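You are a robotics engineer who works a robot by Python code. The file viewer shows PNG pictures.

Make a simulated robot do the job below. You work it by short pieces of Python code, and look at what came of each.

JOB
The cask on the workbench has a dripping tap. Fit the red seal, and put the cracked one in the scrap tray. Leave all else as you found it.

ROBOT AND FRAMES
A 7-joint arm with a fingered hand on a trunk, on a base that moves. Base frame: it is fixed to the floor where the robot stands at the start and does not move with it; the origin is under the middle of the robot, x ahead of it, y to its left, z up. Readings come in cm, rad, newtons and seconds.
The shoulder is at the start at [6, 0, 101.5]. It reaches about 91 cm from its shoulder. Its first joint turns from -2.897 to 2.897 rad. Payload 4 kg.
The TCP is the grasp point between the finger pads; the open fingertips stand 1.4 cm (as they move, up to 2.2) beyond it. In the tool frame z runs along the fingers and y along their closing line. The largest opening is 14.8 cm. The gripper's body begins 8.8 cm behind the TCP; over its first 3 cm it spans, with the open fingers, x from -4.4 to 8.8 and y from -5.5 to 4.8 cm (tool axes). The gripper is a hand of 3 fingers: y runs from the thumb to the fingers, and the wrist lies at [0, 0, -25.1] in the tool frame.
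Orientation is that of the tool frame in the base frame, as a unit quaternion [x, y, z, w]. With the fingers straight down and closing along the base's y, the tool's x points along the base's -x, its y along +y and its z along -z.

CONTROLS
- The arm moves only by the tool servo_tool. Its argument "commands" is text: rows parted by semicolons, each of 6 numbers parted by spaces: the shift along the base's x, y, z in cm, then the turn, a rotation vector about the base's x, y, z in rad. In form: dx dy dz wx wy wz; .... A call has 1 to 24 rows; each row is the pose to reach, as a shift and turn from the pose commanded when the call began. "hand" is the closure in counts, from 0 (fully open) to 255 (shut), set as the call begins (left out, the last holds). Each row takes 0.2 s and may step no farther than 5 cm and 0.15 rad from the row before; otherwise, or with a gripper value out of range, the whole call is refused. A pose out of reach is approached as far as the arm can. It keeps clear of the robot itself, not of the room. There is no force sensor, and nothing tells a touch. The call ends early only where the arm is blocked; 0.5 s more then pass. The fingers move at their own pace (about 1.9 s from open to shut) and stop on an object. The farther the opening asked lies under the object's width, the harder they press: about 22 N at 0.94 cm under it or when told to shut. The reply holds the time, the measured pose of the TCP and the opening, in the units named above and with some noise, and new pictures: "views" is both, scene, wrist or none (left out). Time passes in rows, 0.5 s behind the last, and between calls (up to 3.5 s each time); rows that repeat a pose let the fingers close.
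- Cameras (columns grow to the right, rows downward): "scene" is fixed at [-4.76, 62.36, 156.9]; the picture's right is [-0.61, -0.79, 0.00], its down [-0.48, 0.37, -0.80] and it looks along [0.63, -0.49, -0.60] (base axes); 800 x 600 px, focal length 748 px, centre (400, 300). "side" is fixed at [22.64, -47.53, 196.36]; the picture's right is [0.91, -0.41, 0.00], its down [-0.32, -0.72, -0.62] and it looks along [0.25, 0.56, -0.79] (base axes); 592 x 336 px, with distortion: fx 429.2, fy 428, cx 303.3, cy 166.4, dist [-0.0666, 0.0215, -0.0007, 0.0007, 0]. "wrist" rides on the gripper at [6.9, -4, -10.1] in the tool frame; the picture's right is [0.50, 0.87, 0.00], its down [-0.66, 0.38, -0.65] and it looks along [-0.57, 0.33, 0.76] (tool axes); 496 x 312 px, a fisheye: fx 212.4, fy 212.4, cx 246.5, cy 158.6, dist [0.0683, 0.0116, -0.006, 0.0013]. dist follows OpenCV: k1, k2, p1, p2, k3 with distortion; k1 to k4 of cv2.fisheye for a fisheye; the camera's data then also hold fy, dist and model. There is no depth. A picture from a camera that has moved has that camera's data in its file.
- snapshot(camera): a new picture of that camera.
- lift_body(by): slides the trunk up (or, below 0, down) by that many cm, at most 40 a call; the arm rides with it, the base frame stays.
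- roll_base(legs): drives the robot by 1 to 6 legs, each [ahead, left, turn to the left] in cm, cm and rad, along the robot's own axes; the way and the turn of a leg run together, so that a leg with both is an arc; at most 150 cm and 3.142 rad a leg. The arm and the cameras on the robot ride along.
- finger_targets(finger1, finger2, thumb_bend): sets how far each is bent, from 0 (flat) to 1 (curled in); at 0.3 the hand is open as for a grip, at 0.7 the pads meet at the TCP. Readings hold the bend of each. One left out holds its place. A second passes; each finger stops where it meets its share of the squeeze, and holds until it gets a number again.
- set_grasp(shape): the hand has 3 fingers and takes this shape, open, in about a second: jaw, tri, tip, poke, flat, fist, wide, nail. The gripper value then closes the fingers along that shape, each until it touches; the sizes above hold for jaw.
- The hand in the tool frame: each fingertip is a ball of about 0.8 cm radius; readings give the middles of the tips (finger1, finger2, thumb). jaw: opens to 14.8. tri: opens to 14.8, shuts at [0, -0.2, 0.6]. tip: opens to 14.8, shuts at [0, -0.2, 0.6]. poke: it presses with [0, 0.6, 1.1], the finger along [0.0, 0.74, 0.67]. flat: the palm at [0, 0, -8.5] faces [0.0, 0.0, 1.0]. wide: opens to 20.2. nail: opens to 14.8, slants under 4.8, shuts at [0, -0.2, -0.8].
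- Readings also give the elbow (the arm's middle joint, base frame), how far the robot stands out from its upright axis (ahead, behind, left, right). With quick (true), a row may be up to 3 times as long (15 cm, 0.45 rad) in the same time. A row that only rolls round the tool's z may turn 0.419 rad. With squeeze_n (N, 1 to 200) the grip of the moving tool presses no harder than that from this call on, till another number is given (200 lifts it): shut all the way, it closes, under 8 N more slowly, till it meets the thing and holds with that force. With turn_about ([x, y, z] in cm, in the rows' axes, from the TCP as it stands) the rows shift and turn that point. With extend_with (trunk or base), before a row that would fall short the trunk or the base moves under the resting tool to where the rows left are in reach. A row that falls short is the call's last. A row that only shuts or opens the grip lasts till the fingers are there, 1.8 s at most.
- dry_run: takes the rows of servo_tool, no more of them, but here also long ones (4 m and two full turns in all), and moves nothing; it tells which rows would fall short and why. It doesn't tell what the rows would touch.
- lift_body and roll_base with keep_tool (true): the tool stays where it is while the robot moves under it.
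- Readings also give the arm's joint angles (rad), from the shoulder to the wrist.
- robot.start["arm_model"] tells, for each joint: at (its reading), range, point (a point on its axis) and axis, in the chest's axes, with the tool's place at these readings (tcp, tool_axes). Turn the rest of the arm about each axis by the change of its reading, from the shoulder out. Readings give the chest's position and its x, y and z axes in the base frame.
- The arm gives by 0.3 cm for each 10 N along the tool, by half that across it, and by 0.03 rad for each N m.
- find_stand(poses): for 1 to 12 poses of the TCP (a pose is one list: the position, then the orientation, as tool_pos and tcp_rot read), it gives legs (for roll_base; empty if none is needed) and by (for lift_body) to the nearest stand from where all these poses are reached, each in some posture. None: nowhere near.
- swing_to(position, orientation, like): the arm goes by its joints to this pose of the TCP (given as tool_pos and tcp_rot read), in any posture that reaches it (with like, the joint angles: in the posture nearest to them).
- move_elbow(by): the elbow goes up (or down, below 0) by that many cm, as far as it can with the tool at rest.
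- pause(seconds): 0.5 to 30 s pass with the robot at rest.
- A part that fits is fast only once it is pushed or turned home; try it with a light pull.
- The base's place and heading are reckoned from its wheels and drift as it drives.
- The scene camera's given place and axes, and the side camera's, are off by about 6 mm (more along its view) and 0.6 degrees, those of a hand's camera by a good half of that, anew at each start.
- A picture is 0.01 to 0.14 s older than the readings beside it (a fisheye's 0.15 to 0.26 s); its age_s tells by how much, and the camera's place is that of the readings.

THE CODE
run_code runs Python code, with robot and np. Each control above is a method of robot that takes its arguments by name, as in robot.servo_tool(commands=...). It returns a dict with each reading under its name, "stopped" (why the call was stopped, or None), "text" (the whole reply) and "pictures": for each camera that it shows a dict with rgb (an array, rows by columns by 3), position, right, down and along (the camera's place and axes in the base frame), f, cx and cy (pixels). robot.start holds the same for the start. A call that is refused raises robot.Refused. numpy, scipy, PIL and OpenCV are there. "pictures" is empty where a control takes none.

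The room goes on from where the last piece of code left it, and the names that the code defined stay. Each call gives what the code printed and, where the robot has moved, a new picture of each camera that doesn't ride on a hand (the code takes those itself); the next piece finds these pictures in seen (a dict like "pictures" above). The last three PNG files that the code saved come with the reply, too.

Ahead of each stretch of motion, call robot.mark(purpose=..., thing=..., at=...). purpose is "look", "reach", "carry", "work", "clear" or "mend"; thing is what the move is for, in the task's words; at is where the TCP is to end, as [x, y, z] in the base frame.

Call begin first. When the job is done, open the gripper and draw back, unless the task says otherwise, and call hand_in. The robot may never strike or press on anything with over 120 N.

Request:
begin()

```text
The code runs in /workdir/runs/start0.
time_s: 0.0
tool_pos: [38.96, -7.05, 114.82]
tcp_rot: [0.0, 1.0, 0.0, 0.0]
gripper_width: 14.77
shape: jaw
bend: [0.3, 0.3, 0.3]
fingertips: [[7.09, 4.14, 0.61], [-7.06, 4.04, 0.59], [0.01, -8.18, 0.52]]
joint angles: [-0.141, -0.068, -0.328, 1.606, -0.023, 1.6, -1.758]
elbow: [7.22, -1.19, 135.46]
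trunk travel left (down, up): [-45.0, 14.0]
robot x, y, heading: [-0.36, -0.19, 0.002]
stands out: [47.2, 28.5, 33.0, 26.1]
chest position: [0.0, 0.06, 101.43]
chest axes: [[1.0, 0.0, 0.0], [0.0, 1.0, -0.0001], [0.0, 0.0001, 1.0]]
at 0 s; pictures: scene, side
```

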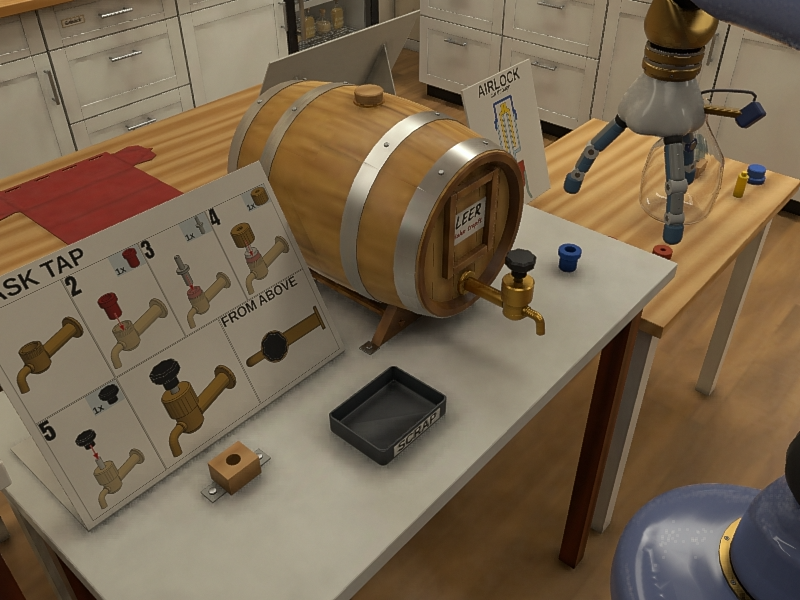

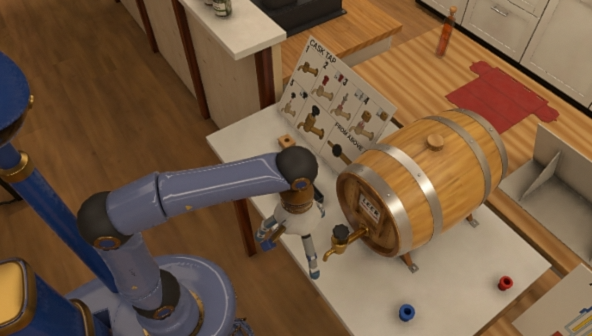

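```python
from PIL import Image
import cv2, json
print(robot.start.keys())
print(robot.start['text'] if 'text' in robot.start else '')
print(robot.start['arm_model'])
P0=robot.start['pictures']
for k,v in P0.items(): print(k,{a:b for a,b in v.items() if a!='rgb'})
def crop(p,box,s,name):
    im=Image.fromarray(p['rgb'] if isinstance(p,dict) else p).crop(box)
    im=im.resize((int(im.width*s),int(im.height*s)),Image.LANCZOS); im.save(name)
crop(P0['scene'],(0,150,360,540),3,'a.png')
crop(P0['scene'],(420,200,720,380),4,'b.png')
crop(P0['side'],(260,20,592,336),3.5,'c.png')
```

```text
dict_keys(['stopped', 'text', 'time_s', 'tool_pos', 'tcp_rot', 'gripper_width', 'shape', 'bend', 'fingertips', 'joint angles', 'elbow', 'trunk travel left (down, up)', 'robot x, y, heading', 'stands out', 'chest position', 'chest axes', 'pictures', 'arm_model'])
time_s: 0.0
tool_pos: [38.96, -7.05, 114.82]
tcp_rot: [0.0, 1.0, 0.0, 0.0]
gripper_width: 14.77
shape: jaw
bend: [0.3, 0.3, 0.3]
fingertips: [[7.09, 4.14, 0.61], [-7.06, 4.04, 0.59], [0.01, -8.18, 0.52]]
joint angles: [-0.141, -0.068, -0.328, 1.606, -0.023, 1.6, -1.758]
elbow: [7.22, -1.19, 135.46]
trunk travel left (down, up): [-45.0, 14.0]
robot x, y, heading: [-0.36, -0.19, 0.002]
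stands out: [47.2, 28.5, 33.0, 26.1]
chest position: [0.0, 0.06, 101.43]
chest axes: [[1.0, 0.0, 0.0], [0.0, 1.0, -0.0001], [0.0, 0.0001, 1.0]]
{'at': [-0.14155, -0.06789, -0.32742, 1.60518, -0.02182, 1.60082, -1.75667], 'range': [[-2.86234, 2.86234], [-1.46608, 2.05949], [-2.56563, 2.56563], [0.03491, 2.56563], [-2.86234, 2.86234], [-2.00713, 2.00713], [-3.00197, 3.00197]], 'point': [[6.0, 0.0, -16.17], [6.0, -0.01, 0.02], [5.32, -0.1, 10.09], [7.32, -1.01, 33.84], [17.36, -2.98, 37.8], [38.96, -7.04, 38.45], [38.96, -7.04, 31.45]], 'axis': [[0.0, 0.0001, -1.0], [-0.141, 0.99, 0.0001], [-0.0672, -0.0096, 0.9977], [0.1842, 0.9826, 0.0219], [0.9823, -0.1848, 0.03], [0.1849, 0.9828, 0.0001], [0.0, 0.0001, -1.0]], 'slides': [False, False, False, False, False, False, False], 'tcp': [38.96, -7.04, 13.39], 'tool_axes': [[-1.0, 0.0, 0.0], [0.0, 1.0, 0.0001], [0.0, 0.0001, -1.0]]}
scene {'position': array([ -4.76,  62.36, 156.9 ]), 'right': array([-0.6138, -0.7894,  0.    ]), 'down': array([-0.4756,  0.3698, -0.7981]), 'along': array([ 0.6301, -0.4899, -0.6025]), 'f': 748.5, 'cx': 400.0, 'cy': 300.0, 'age_s': 0.081}
wrist {'position': array([ 32.13, -10.96, 124.96]), 'right': array([-4.995e-01,  8.663e-01,  4.000e-04]), 'down': array([0.6561, 0.378 , 0.6531]), 'along': array([ 0.5657,  0.3265, -0.7573]), 'f': 212.4, 'cx': 246.5, 'cy': 158.6, 'fy': 212.4, 'dist': array([ 0.0683,  0.0116, -0.006 ,  0.0013]), 'model': 'fisheye', 'age_s': 0.188}
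side {'position': array([ 22.64, -47.53, 196.36]), 'right': array([ 0.9132, -0.4075,  0.    ]), 'down': array([-0.3211, -0.7197, -0.6155]), 'along': array([ 0.2508,  0.5621, -0.7881]), 'f': 429.2, 'cx': 303.3, 'cy': 166.4, 'fy': 428.0, 'dist': array([-0.0666,  0.0215, -0.0007,  0.0007,  0.    ]), 'model': 'radial', 'age_s': 0.09}
at 0 s; pictures: a.png, b.png, c.png
```

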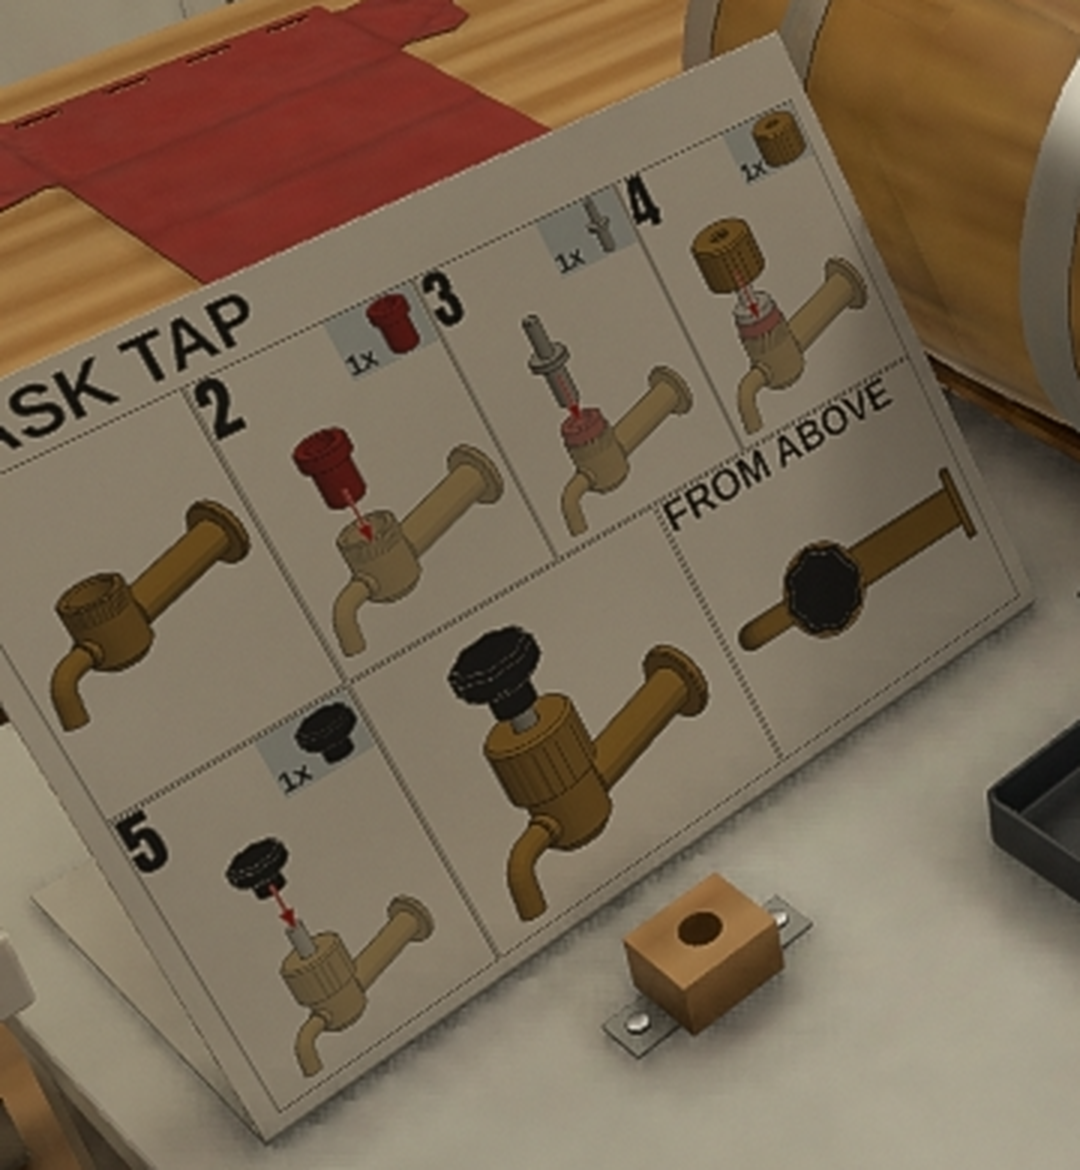

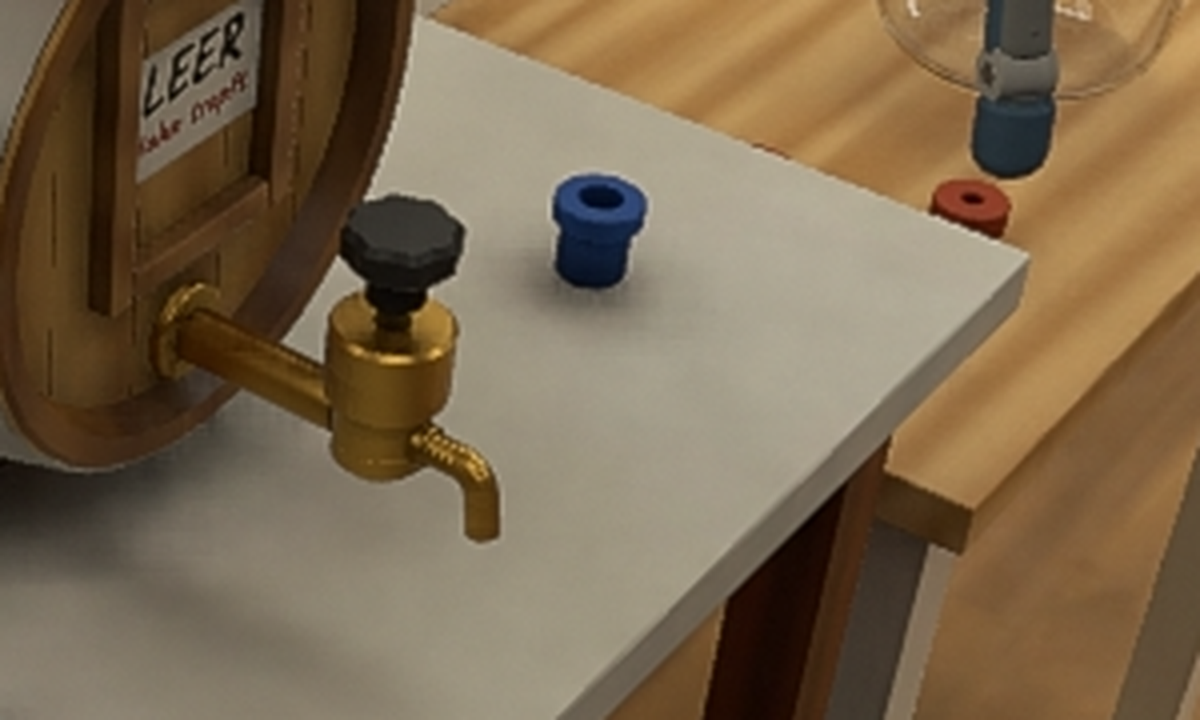

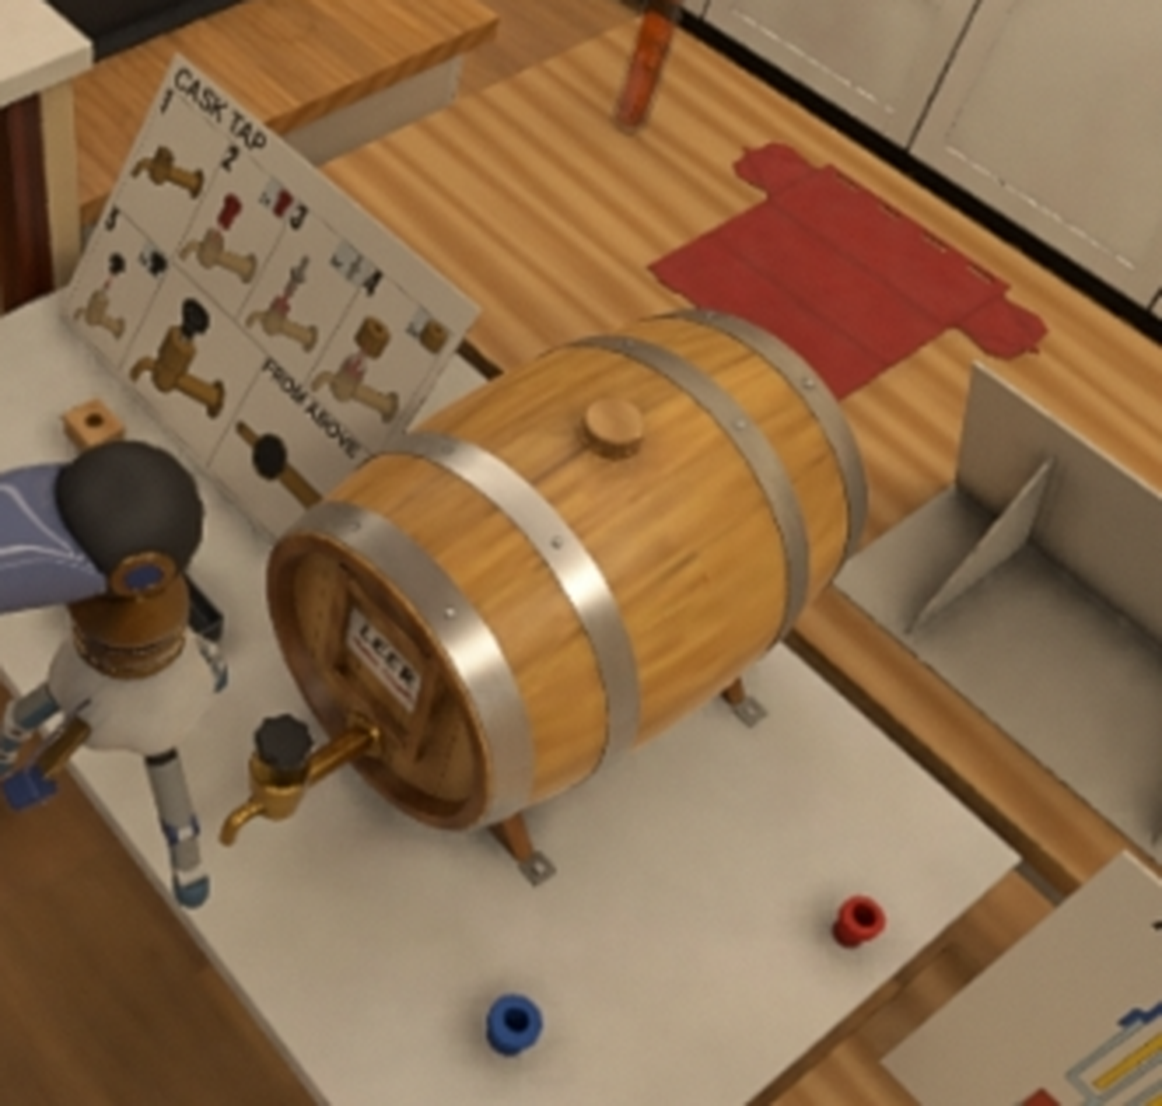

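```python
from scipy.spatial.transform import Rotation as R
def ray(p,u,v):
    fx=p['f']; fy=p.get('fy',fx)
    K=np.array([[fx,0,p['cx']],[0,fy,p['cy']],[0,0,1.]])
    pt=np.array([[[u,v]]],float)
    m=p.get('model')
    if m=='fisheye':
        x=(u-p['cx'])/fx;y=(v-p['cy'])/fy; td=np.hypot(x,y); k=p['dist']; th=td
        for _ in range(20):
            f=th*(1+k[0]*th**2+k[1]*th**4+k[2]*th**6+k[3]*th**8)-td
            df=1+3*k[0]*th**2+5*k[1]*th**4+7*k[2]*th**6+9*k[3]*th**8
            th-=f/df
        s=np.sin(th)/max(td,1e-9)
        c=np.array([x*s,y*s,np.cos(th)])
    elif m=='radial':
        n=cv2.undistortPoints(pt,K,np.array(p['dist'],float))[0,0]; c=np.array([n[0],n[1],1])
    else:
        c=np.array([(u-p['cx'])/fx,(v-p['cy'])/fy,1])
    d=c[0]*np.array(p['right'])+c[1]*np.array(p['down'])+c[2]*np.array(p['along'])
    return np.array(p['position'],float),d/np.linalg.norm(d)
def proj(p,X):
    X=np.atleast_2d(np.array(X,float))-np.array(p['position'])
    c=np.stack([X@p['right'],X@p['down'],X@p['along']],1)
    fx=p['f']; fy=p.get('fy',fx); m=p.get('model')
    if m=='fisheye':
        r=np.hypot(c[:,0],c[:,1]); th=np.arctan2(r,c[:,2]);k=p['dist']
        td=th*(1+k[0]*th**2+k[1]*th**4+k[2]*th**6+k[3]*th**8)
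        x=c[:,0]/r*td;y=c[:,1]/r*td
    else:
        x=c[:,0]/c[:,2];y=c[:,1]/c[:,2]
        if m=='radial':
            k1,k2,p1,p2,k3=p['dist'];r2=x*x+y*y;f=1+k1*r2+k2*r2**2+k3*r2**3
            x,y=x*f+2*p1*x*y+p2*(r2+2*x*x),y*f+p1*(r2+2*y*y)+2*p2*x*y
    return np.stack([x*fx+p['cx'],y*fy+p['cy']],1).squeeze()
def tri(*obs):
    A=np.zeros((3,3));b=np.zeros(3);rs=[]
    for p,u,v in obs:
        o,d=ray(p,u,v);M=np.eye(3)-np.outer(d,d);A+=M;b+=M@o;rs.append((o,d))
    X=np.linalg.solve(A,b)
    return X.round(2),[round(float(np.linalg.norm(np.cross(X-o,d))),2) for o,d in rs]
def onz(p,u,v,z):
    o,d=ray(p,u,v);return (o+d*(z-o[2])/d[2]).round(2)
def gcrop(p,box,s,name,step=10,pts=None):
    from PIL import ImageDraw
    rgb=p['rgb'] if isinstance(p,dict) else p
    im=Image.fromarray(rgb).crop(box); im=im.resize((int(im.width*s),int(im.height*s)),Image.BICUBIC)
    d=ImageDraw.Draw(im)
    if step:
      for u in range((box[0]//step+1)*step,box[2],step):
        x=(u+.5-box[0])*s; d.line([x,0,x,8],fill=(255,255,0)); d.text((x+2,8),str(u),fill=(255,255,0))
      for v in range((box[1]//step+1)*step,box[3],step):
        y=(v+.5-box[1])*s; d.line([0,y,8,y],fill=(255,255,0)); d.text((10,y-4),str(v),fill=(255,255,0))
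    if pts is not None:
        for u,v in np.atleast_2d(pts):
            x=(u+.5-box[0])*s;y=(v+.5-box[1])*s; d.ellipse([x-1.5,y-1.5,x+1.5,y+1.5],fill=(0,255,0))
    if name: im.save(name)
    return im
gcrop(P0['wrist'],(0,0,496,312),2.6,'a.png',20)
gcrop(P0['scene'],(450,230,600,350),8,'b.png')
gcrop(P0['side'],(310,200,430,330),8,'c.png')
```

```text
at 0 s; pictures: a.png, b.png, c.png
```

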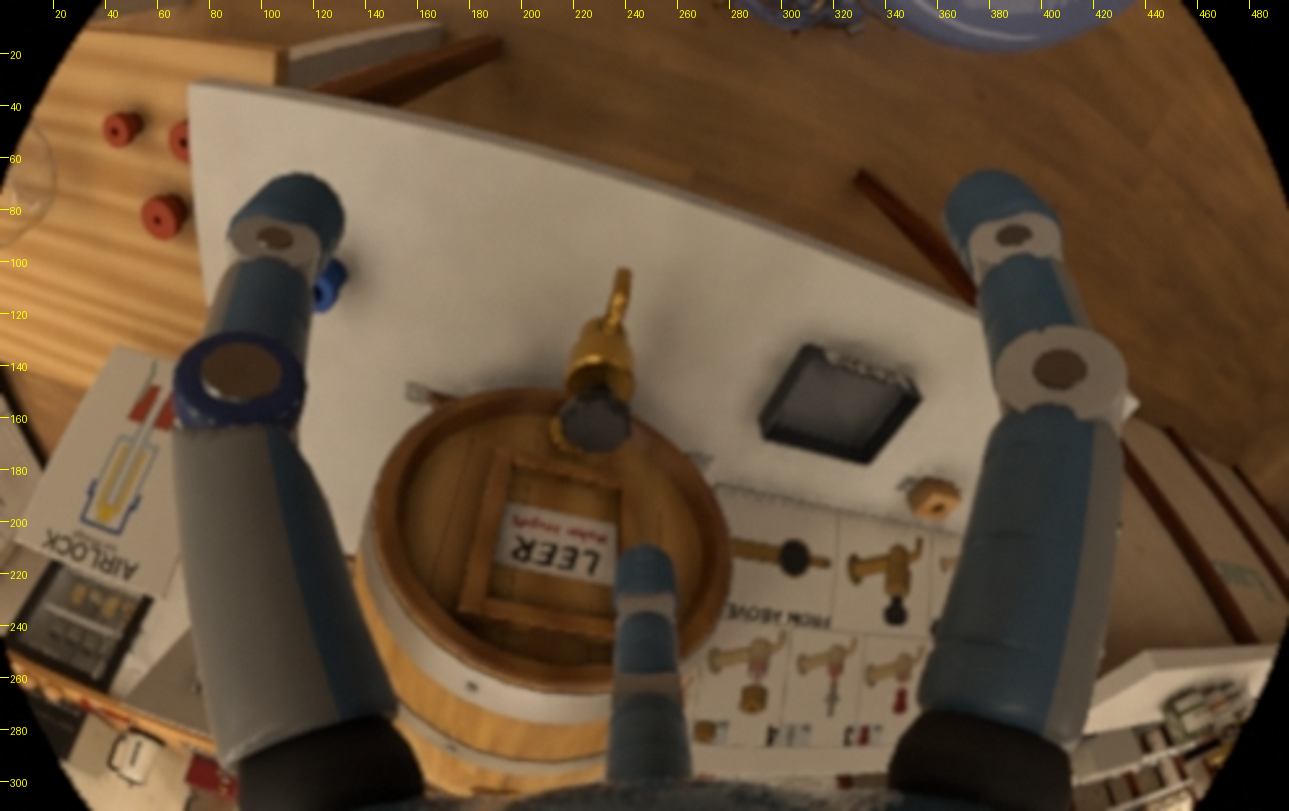

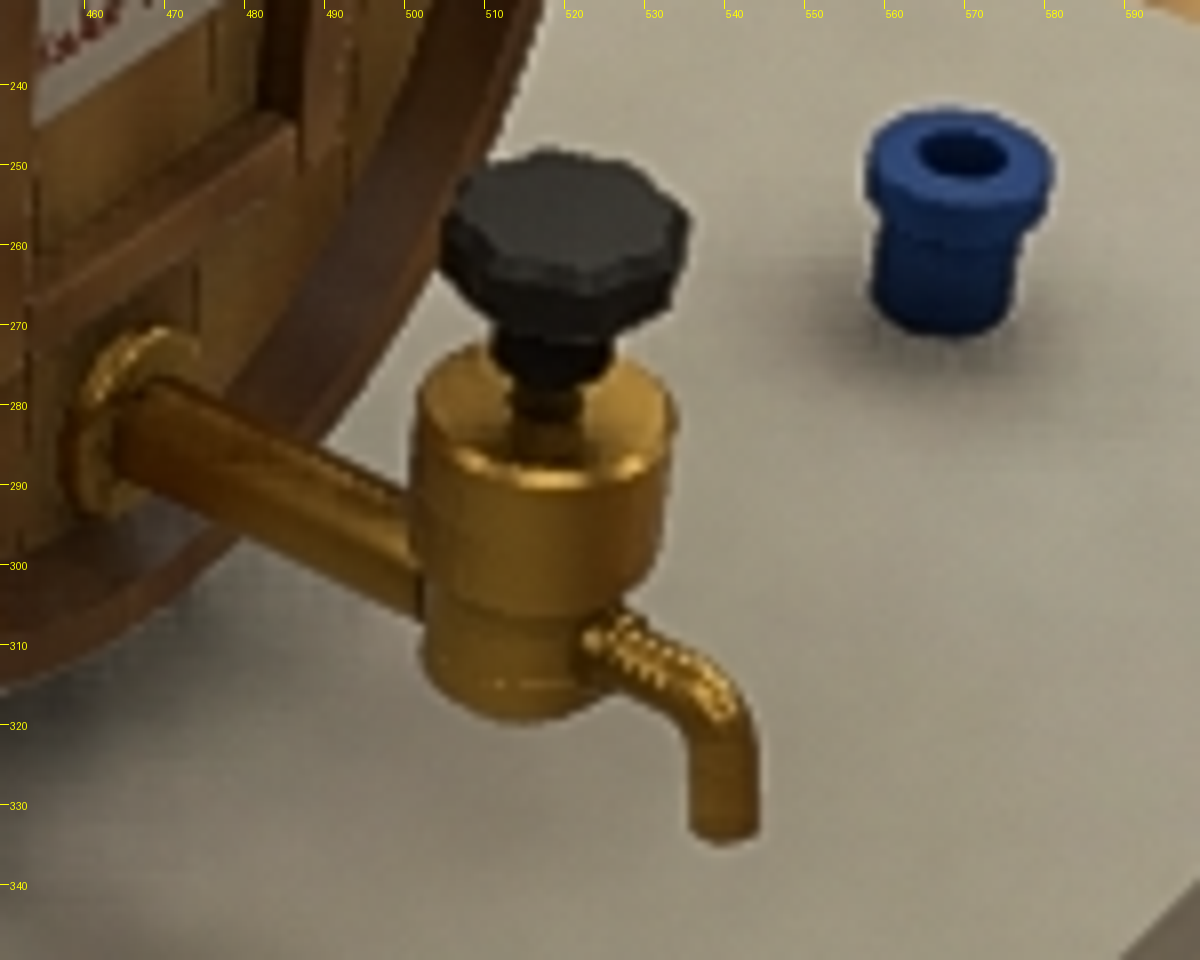

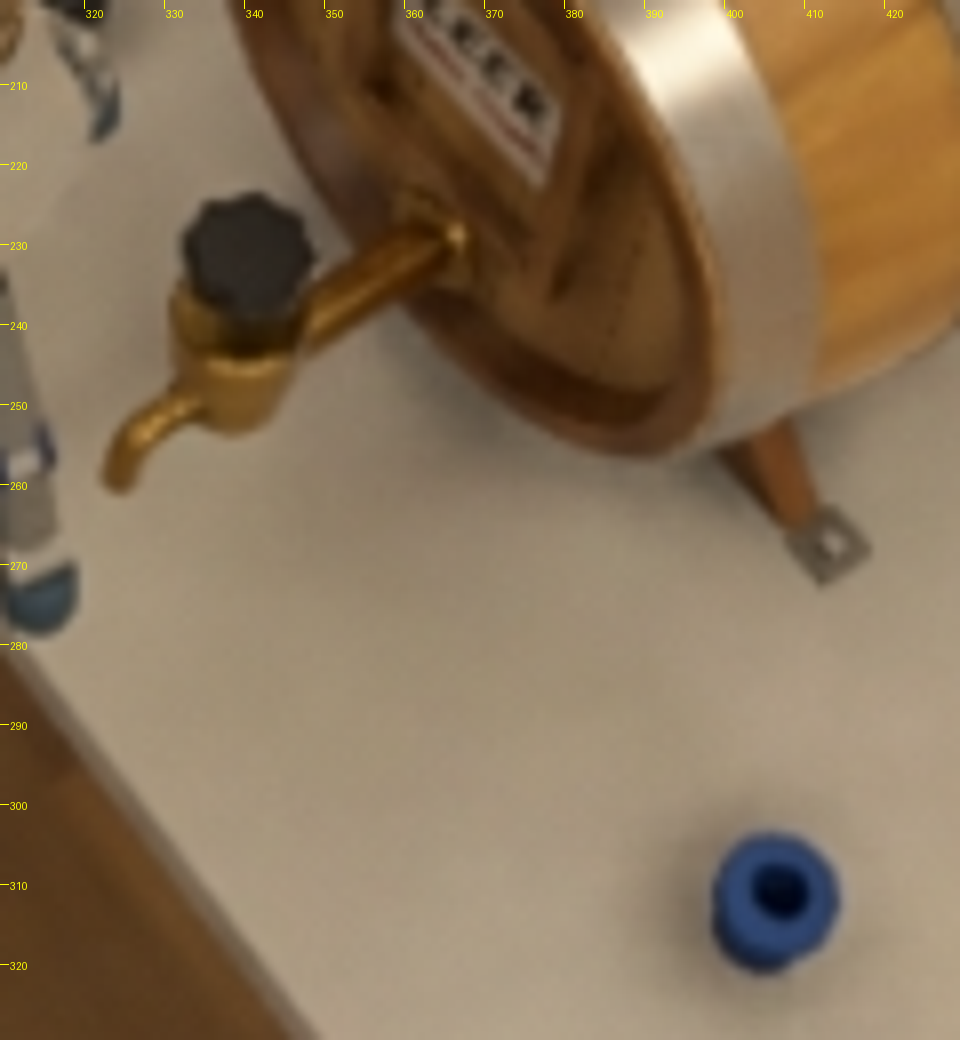

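```python
S,D,W=P0['scene'],P0['side'],P0['wrist']
print('knob',tri((S,520,255.5),(D,340.5,231)), tri((S,520,255.5),(D,340.5,231),(W,228,163)))
print('spout',tri((S,540,333),(D,324.3,259.5)),tri((S,540,333),(D,324.3,259.5),(W,239.5,104)))
print('blue',tri((S,569.7,249),(D,407,311)))
print('block',tri((S,233,459.5),(D,286.7,140)),tri((S,233,459.5),(D,286.7,140),(W,359,192)))
T0=np.array(robot.start['tool_pos']);R0=R.from_quat(robot.start['tcp_rot'])
tips=T0+R0.apply(robot.start['fingertips']);print(tips)
for k,p in P0.items(): print(k,proj(p,tips))
gcrop(S,(540,0,800,290),4,'a.png',20,proj(S,tips))
gcrop(D,(230,120,370,300),6,'b.png',10,proj(D,tips))
gcrop(S,(180,320,460,520),4.5,'c.png',20)
```

```text
knob (array([ 52.7 ,  -2.44, 100.63]), [0.54, 0.54]) (array([ 52.67,  -2.45, 100.58]), [0.5, 0.59, 0.09])
spout (array([48.15, -3.25, 89.56]), [0.62, 0.62]) (array([48.07, -3.29, 89.48]), [0.51, 0.73, 0.23])
blue (array([ 61.35, -24.39,  88.46]), [0.63, 0.63])
block (array([55.76, 41.59, 88.  ]), [0.94, 0.94]) (array([55.62, 41.59, 87.51]), [0.61, 1.31, 0.76])
[[ 31.87  -2.91 114.21]
 [ 46.02  -3.01 114.23]
 [ 38.95 -15.23 114.3 ]]
scene [[669.09770874 230.62191292]
 [570.45690792 180.96505685]
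 [682.43552189 172.96111381]]
wrist [[371.09355599  85.79298668]
 [245.88041197 215.89878649]
 [120.88158352  86.13478219]]
side [[258.0117462  238.11205116]
 [317.69234501 215.59415178]
 [311.83339678 274.34098448]]
at 0 s; pictures: a.png, b.png, c.png
```

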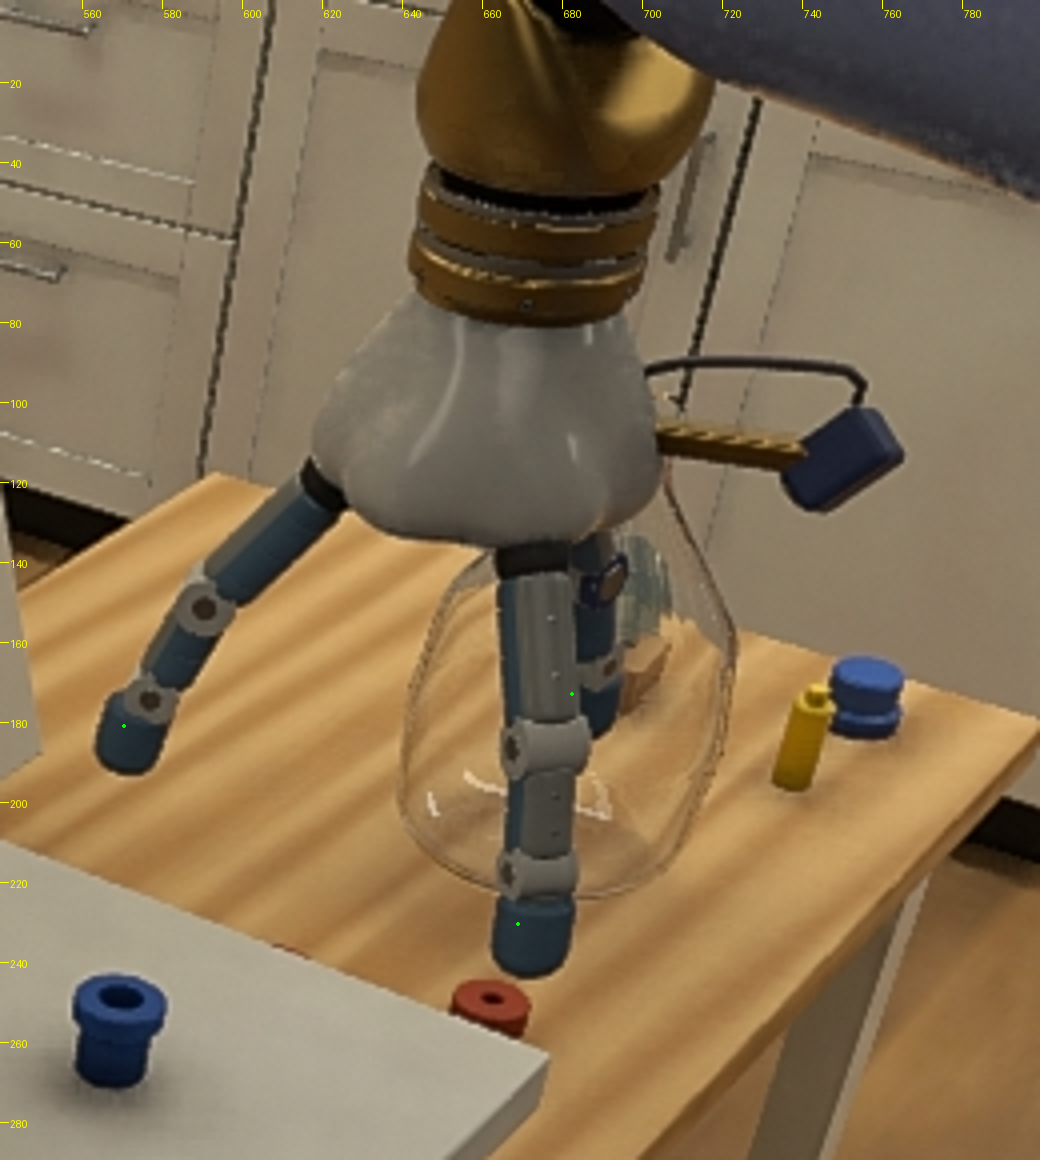

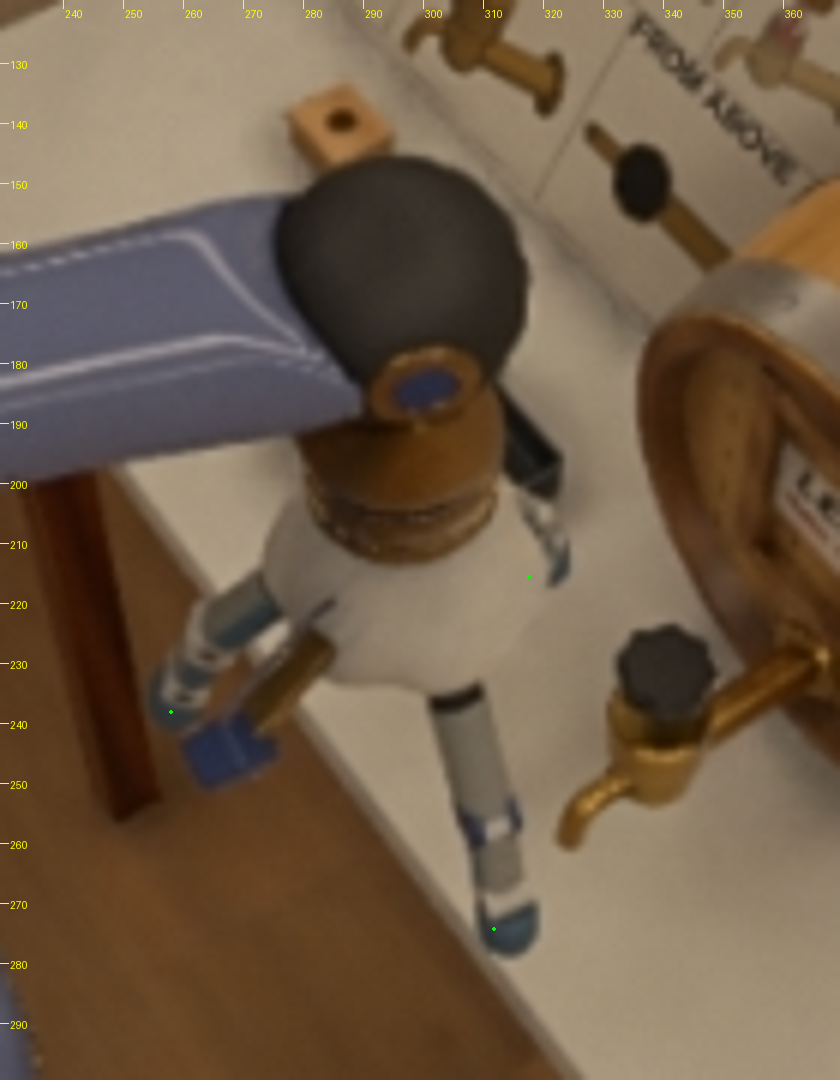

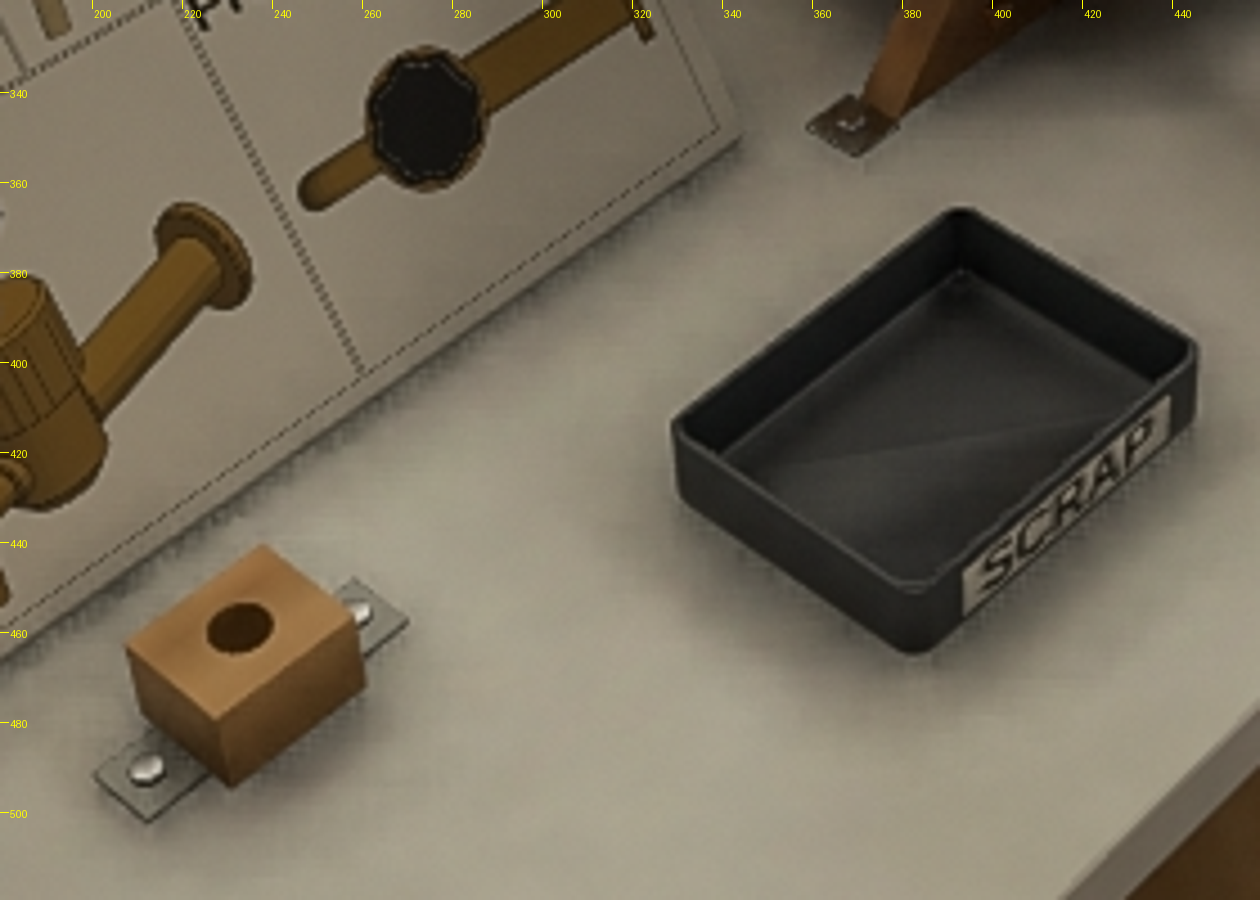

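```python
def snap(cam,n=4):
    ps=[robot.snapshot(camera=cam) for _ in range(n)]
    ps=[q['pictures'][cam] for q in ps]
    p=dict(ps[-1]); p['rgb']=np.mean([q['rgb'].astype(float) for q in ps],0).round().astype(np.uint8)
    for k in('position','right','down','along'): p[k]=np.mean([q[k] for q in ps],0)
    return p
r=robot.snapshot(camera='wrist'); print(r.keys(), r['text'])
S=snap('scene');D=snap('side');W=snap('wrist')
gcrop(S,(220,60,560,380),3.6,'a.png',20)
gcrop(D,(260,20,592,336),3.8,'b.png',20)
gcrop(W,(130,80,390,310),5,'c.png',20)
```

```text
dict_keys(['stopped', 'text', 'taken', 'pictures']) taken
at 0 s; pictures: a.png, b.png, c.png
```

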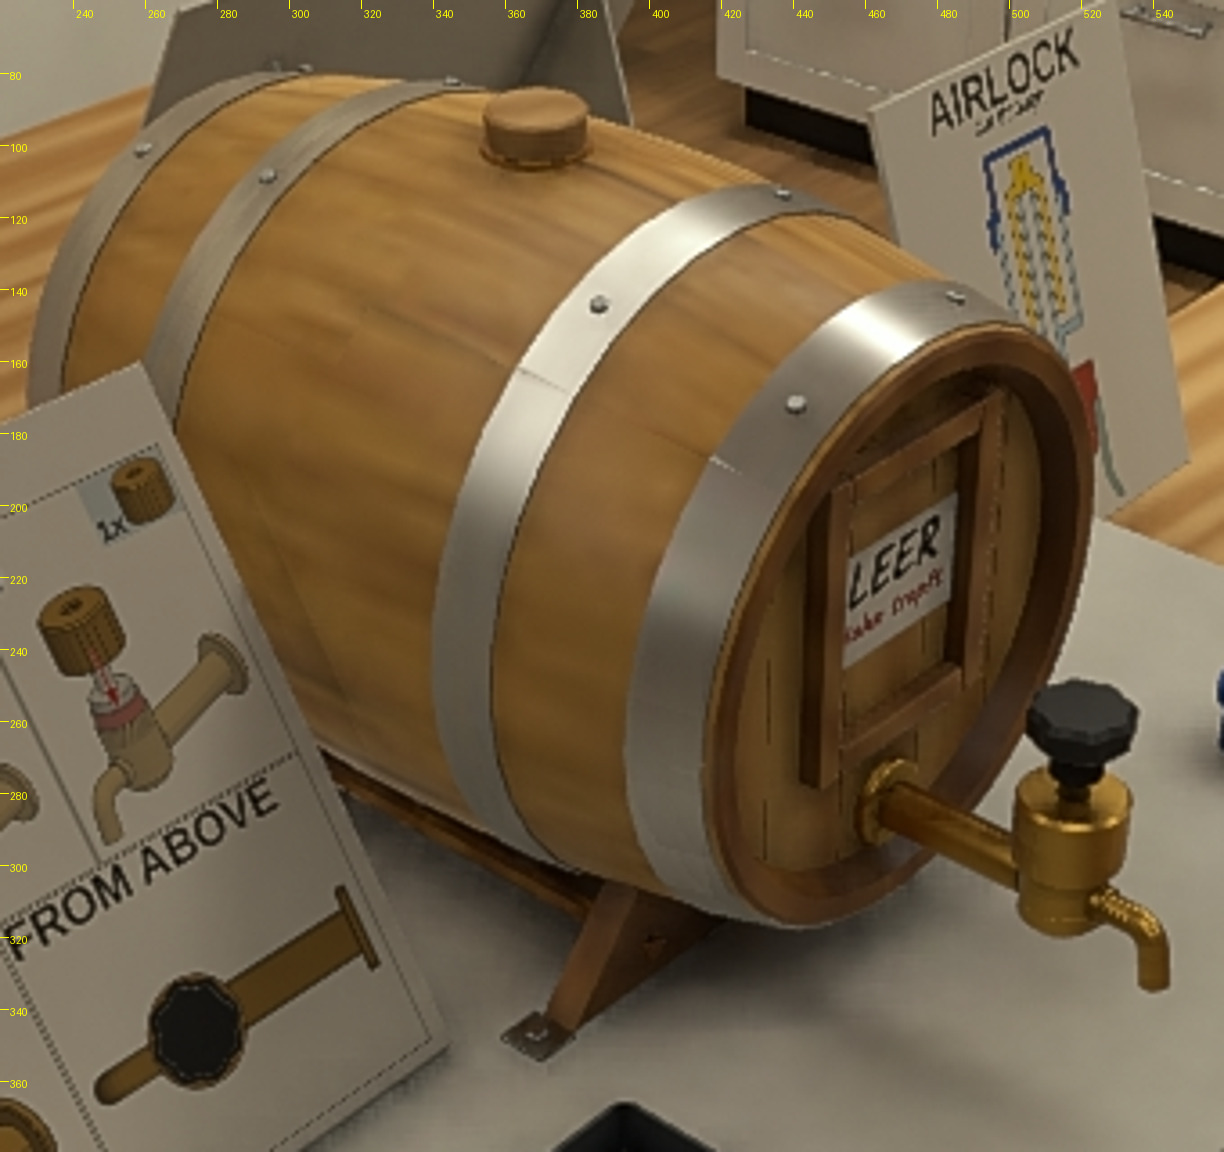

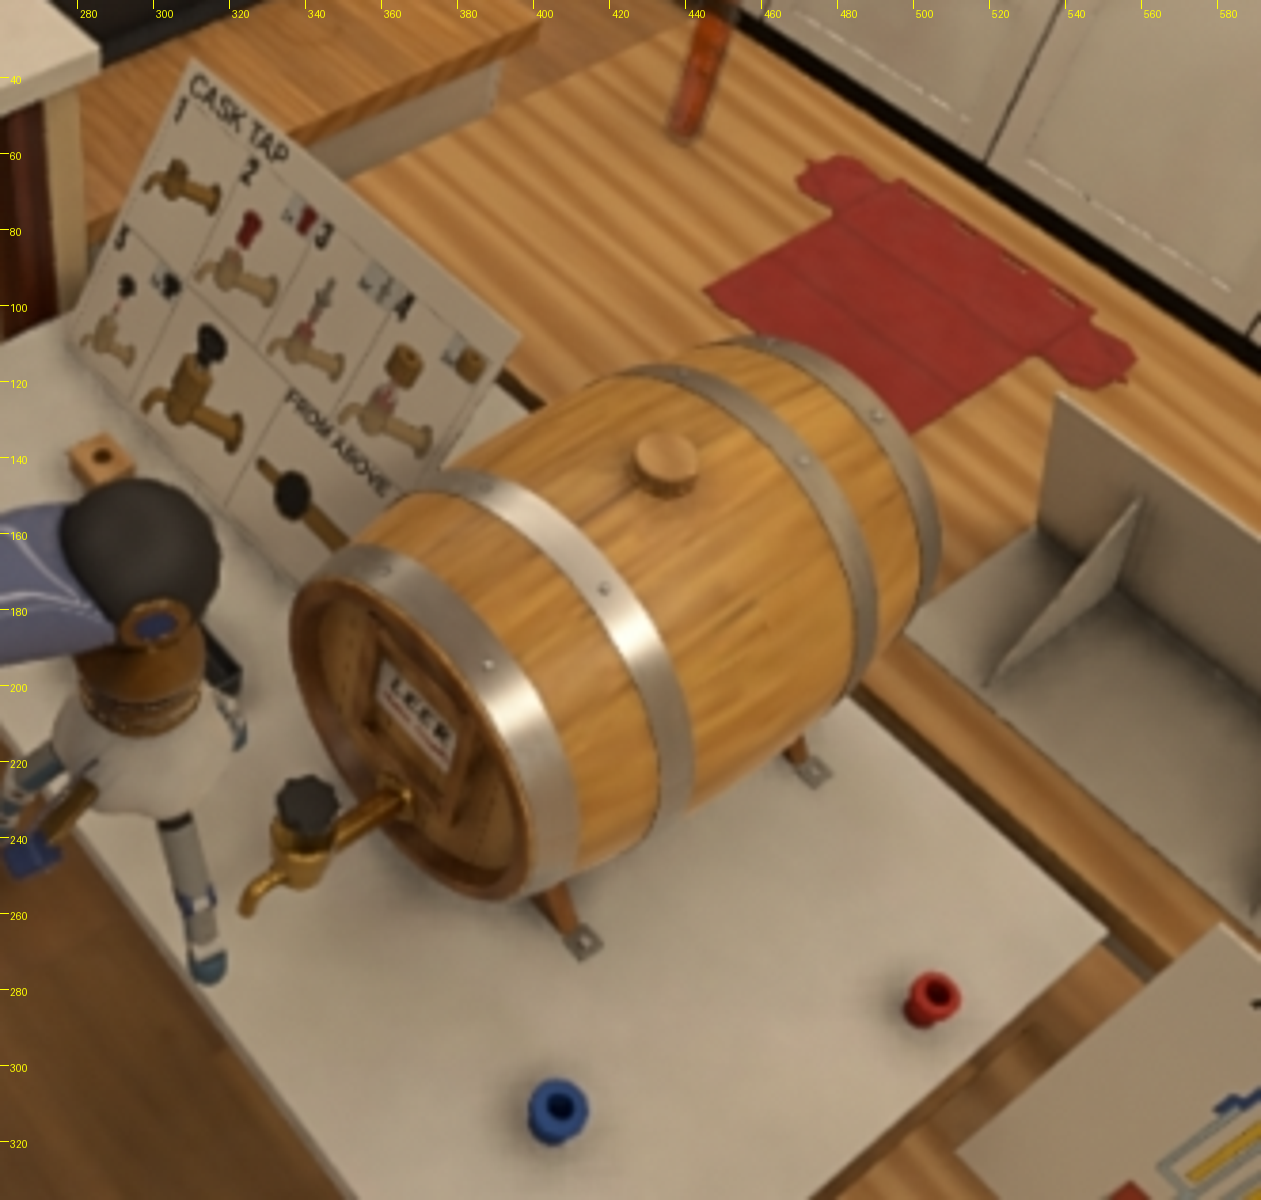

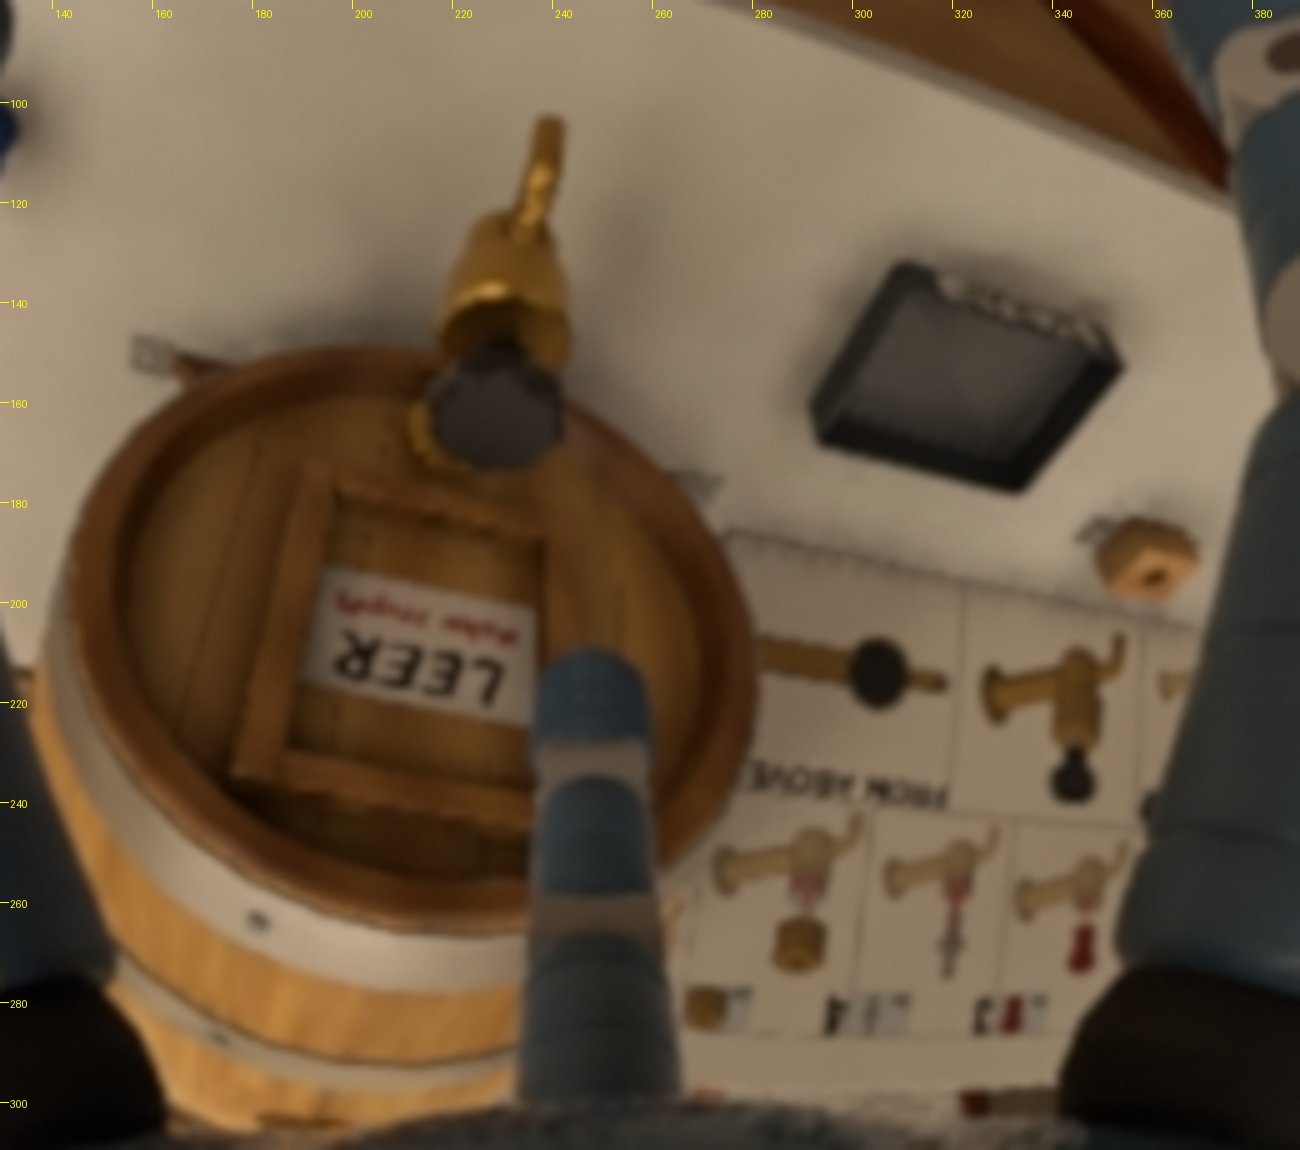

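```python
from scipy.optimize import least_squares
def cS(x,y): return (220+x/3.6-.5,60+y/3.6-.5)
def cD(x,y): return (260+x/3.8-.5,20+y/3.8-.5)
def cW(x,y): return (130+x/5-.5,80+y/5-.5)
RAW={'S':S,'D':D,'W0':W}
OBS={
'rA':{'S':cS(956,297),'D':cD(489,663),'W0':cW(259,920)},
'rB':{'S':cS(796,403),'D':cD(385,570)},
'rC':{'S':cS(783,193),'D':cD(604,588),'W0':cW(220,1039)},
'rD':{'S':cS(599,304),'D':cD(487,483)},
'rE':{'S':cS(452,81),'D':cD(805,460)},
'rF':{'S':cS(268,176),'D':cD(682,373)},
'rG':{'S':cS(305,68),'D':cD(877,415)},
'bung':{'S':cS(536,108),'D':cD(666,458)},
'cardTR':{'S':cS(139,362),'D':cD(523,335)},
'cardK':{'S':cS(196,1029),'D':cD(292,495),'W0':cW(878,674)},
'footL':{'S':cS(538,1032),'W0':cW(695,487)},
'footR':{'D':cD(584,941),'W0':cW(153,356)},
'knob':{'S':cS(1083,707),'D':cD(308,803),'W0':cW(497,423)},
'spout':{'S':cS(1154,982),'D':cD(247,910),'W0':cW(550,122)},
'block':{'S':(232.8,459),'D':cD(102,456),'W0':cW(1154,577)},
'blue':{'S':(569.7,248.8),'D':cD(560,1107)},
'cap4':{'S':cS(143,488),'D':cD(470,365),'W0':cW(705,1007)},
'corner':{'S':(676.8,263.3),'W0':(72.3,32.3)},
}
def adj(p,x):
    q=dict(p); M=np.stack([p['right'],p['down'],p['along']],1)
    q['position']=np.array(p['position'])+M@x[:3]
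    M2=M@R.from_rotvec(x[3:6]).as_matrix()
    q['right'],q['down'],q['along']=M2.T
    return q
CX={'S':np.zeros(6),'D':np.zeros(6),'W':np.zeros(6)}
KNOWN=[('S',tips[0],(672.7,234),2),('S',tips[1],(571.5,184),2),('D',tips[2],(314.3,274),1.5)]
def bundle(verbose=True):
    global CX,PT
    names=list(OBS)
    X0=[tri(*[(RAW[c],*uv) for c,uv in OBS[n].items()])[0] for n in names]
    x0=np.r_[np.zeros(18),np.ravel(X0)]
    sig={'S':np.r_[.4,.4,.8,[.007]*3],'D':np.r_[.4,.4,.8,[.007]*3],'W':np.r_[.22,.22,.35,[.004]*3]}
    def res(x):
        cx={'S':x[:6],'D':x[6:12],'W':x[12:18]}
        cams={c:adj(p,cx[c[0]]) for c,p in RAW.items()}
        r=[cx[k]/sig[k] for k in 'SDW']
        for i,n in enumerate(names):
            for c,uv in OBS[n].items(): r.append((proj(cams[c],x[18+3*i:21+3*i])-uv)/.6)
        for c,X,uv,s in KNOWN: r.append((proj(cams[c],X)-uv)/s)
        return np.concatenate(r)
    o=least_squares(res,x0,loss='soft_l1',f_scale=1.5);x=o.x
    CX={'S':x[:6],'D':x[6:12],'W':x[12:18]}
    PT={n:x[18+3*i:21+3*i] for i,n in enumerate(names)}
    if verbose:
        for k in CX: print(k,CX[k].round(4))
        for n in names: print(n,PT[n].round(2),{c:tuple((proj(adj(RAW[c],CX[c[0]]),PT[n])-uv).round(1)) for c,uv in OBS[n].items()})
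np.set_printoptions(suppress=True,legacy='1.25')
bundle()
Sc,Dc,Wc=adj(S,CX['S']),adj(D,CX['D']),adj(W,CX['W'])
zb=PT['corner'][2]
print('red',onz(Dc,*cD(937,994),PT['blue'][2]))
for uv in [(393,366),(445,396),(383,450),(329,414)]: print('tray',onz(Sc,*uv,zb+2.7))
for uv in [(676.8,263.3),(352,599),(525,203),(89,530),(344,350)]: print('bench/card',onz(Sc,*uv,zb))
```

```text
S [-0.1121 -0.1492 -0.7281  0.0023 -0.0036  0.0001]
D [-0.2032 -0.1164  1.0985 -0.0074 -0.0038 -0.0024]
W [-0.0123 -0.0032  0.4648 -0.0016  0.0005  0.0019]
rA [ 62.73  -4.17 113.39] {'S': (-0.2, -0.4), 'D': (-0.3, 0.2), 'W0': (0.0, -0.3)}
rB [ 60.87   5.23 112.59] {'S': (0.1, 0.1), 'D': (0.2, -0.3)}
rC [ 71.47  -2.93 114.91] {'S': (-0.0, -0.1), 'D': (-0.1, -0.2), 'W0': (-0.1, -0.2)}
rD [ 69.47   7.68 114.02] {'S': (-0.3, -0.3), 'D': (-0.3, 0.9)}
rE [ 89.54   0.49 114.86] {'S': (-0.1, -0.1), 'D': (-0.1, 0.1)}
rF [ 87.36  11.09 113.99] {'S': (-0.0, -0.0), 'D': (-0.0, 0.0)}
rG [ 98.03   2.73 113.43] {'S': (0.1, 0.1), 'D': (0.1, -0.2)}
bung [ 79.62   3.05 117.26] {'S': (0.2, 0.3), 'D': (0.2, -0.7)}
cardTR [ 81.    20.97 111.17] {'S': (-0.1, -0.1), 'D': (-0.1, 0.3)}
cardK [67.4  28.71 91.02] {'S': (0.0, -0.0), 'D': (0.2, 0.0), 'W0': (0.2, -0.1)}
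footL [64.86 14.68 85.18] {'S': (0.2, 0.3), 'W0': (-0.2, 0.7)}
footR [ 70.36 -13.6   85.21] {'D': (-0.0, 0.3), 'W0': (0.1, 0.2)}
knob [ 52.43  -2.33 100.86] {'S': (0.1, 0.0), 'D': (0.2, -0.5), 'W0': (-0.1, -0.2)}
spout [47.94 -3.26 89.79] {'S': (0.2, 0.2), 'D': (-0.1, 0.3), 'W0': (-0.0, 0.7)}
block [55.43 41.7  87.85] {'S': (-0.1, -0.1), 'D': (-0.0, 0.2), 'W0': (0.1, -0.1)}
blue [ 61.01 -24.1   88.92] {'S': (0.1, 0.1), 'D': (0.1, -0.1)}
cap4 [ 78.24  22.79 107.55] {'S': (-0.0, -0.1), 'D': (0.1, 0.0), 'W0': (0.2, -0.1)}
corner [ 50.49 -40.28  84.91] {'S': (-0.2, -0.1), 'W0': (-0.0, -0.3)}
red [ 89.14 -28.28  88.92]
tray [57.08 16.13 87.61]
tray [48.13 14.27 87.61]
tray [45.62 26.39 87.61]
tray [54.8  28.25 87.61]
bench/card [ 50.45 -40.27  84.91]
bench/card [33.03 39.89 84.91]
bench/card [ 81.35 -34.64  84.91]
bench/card [58.58 58.81 84.91]
bench/card [66.75 17.92 84.91]
at 0 s; pictures: none, as the robot has not moved
```

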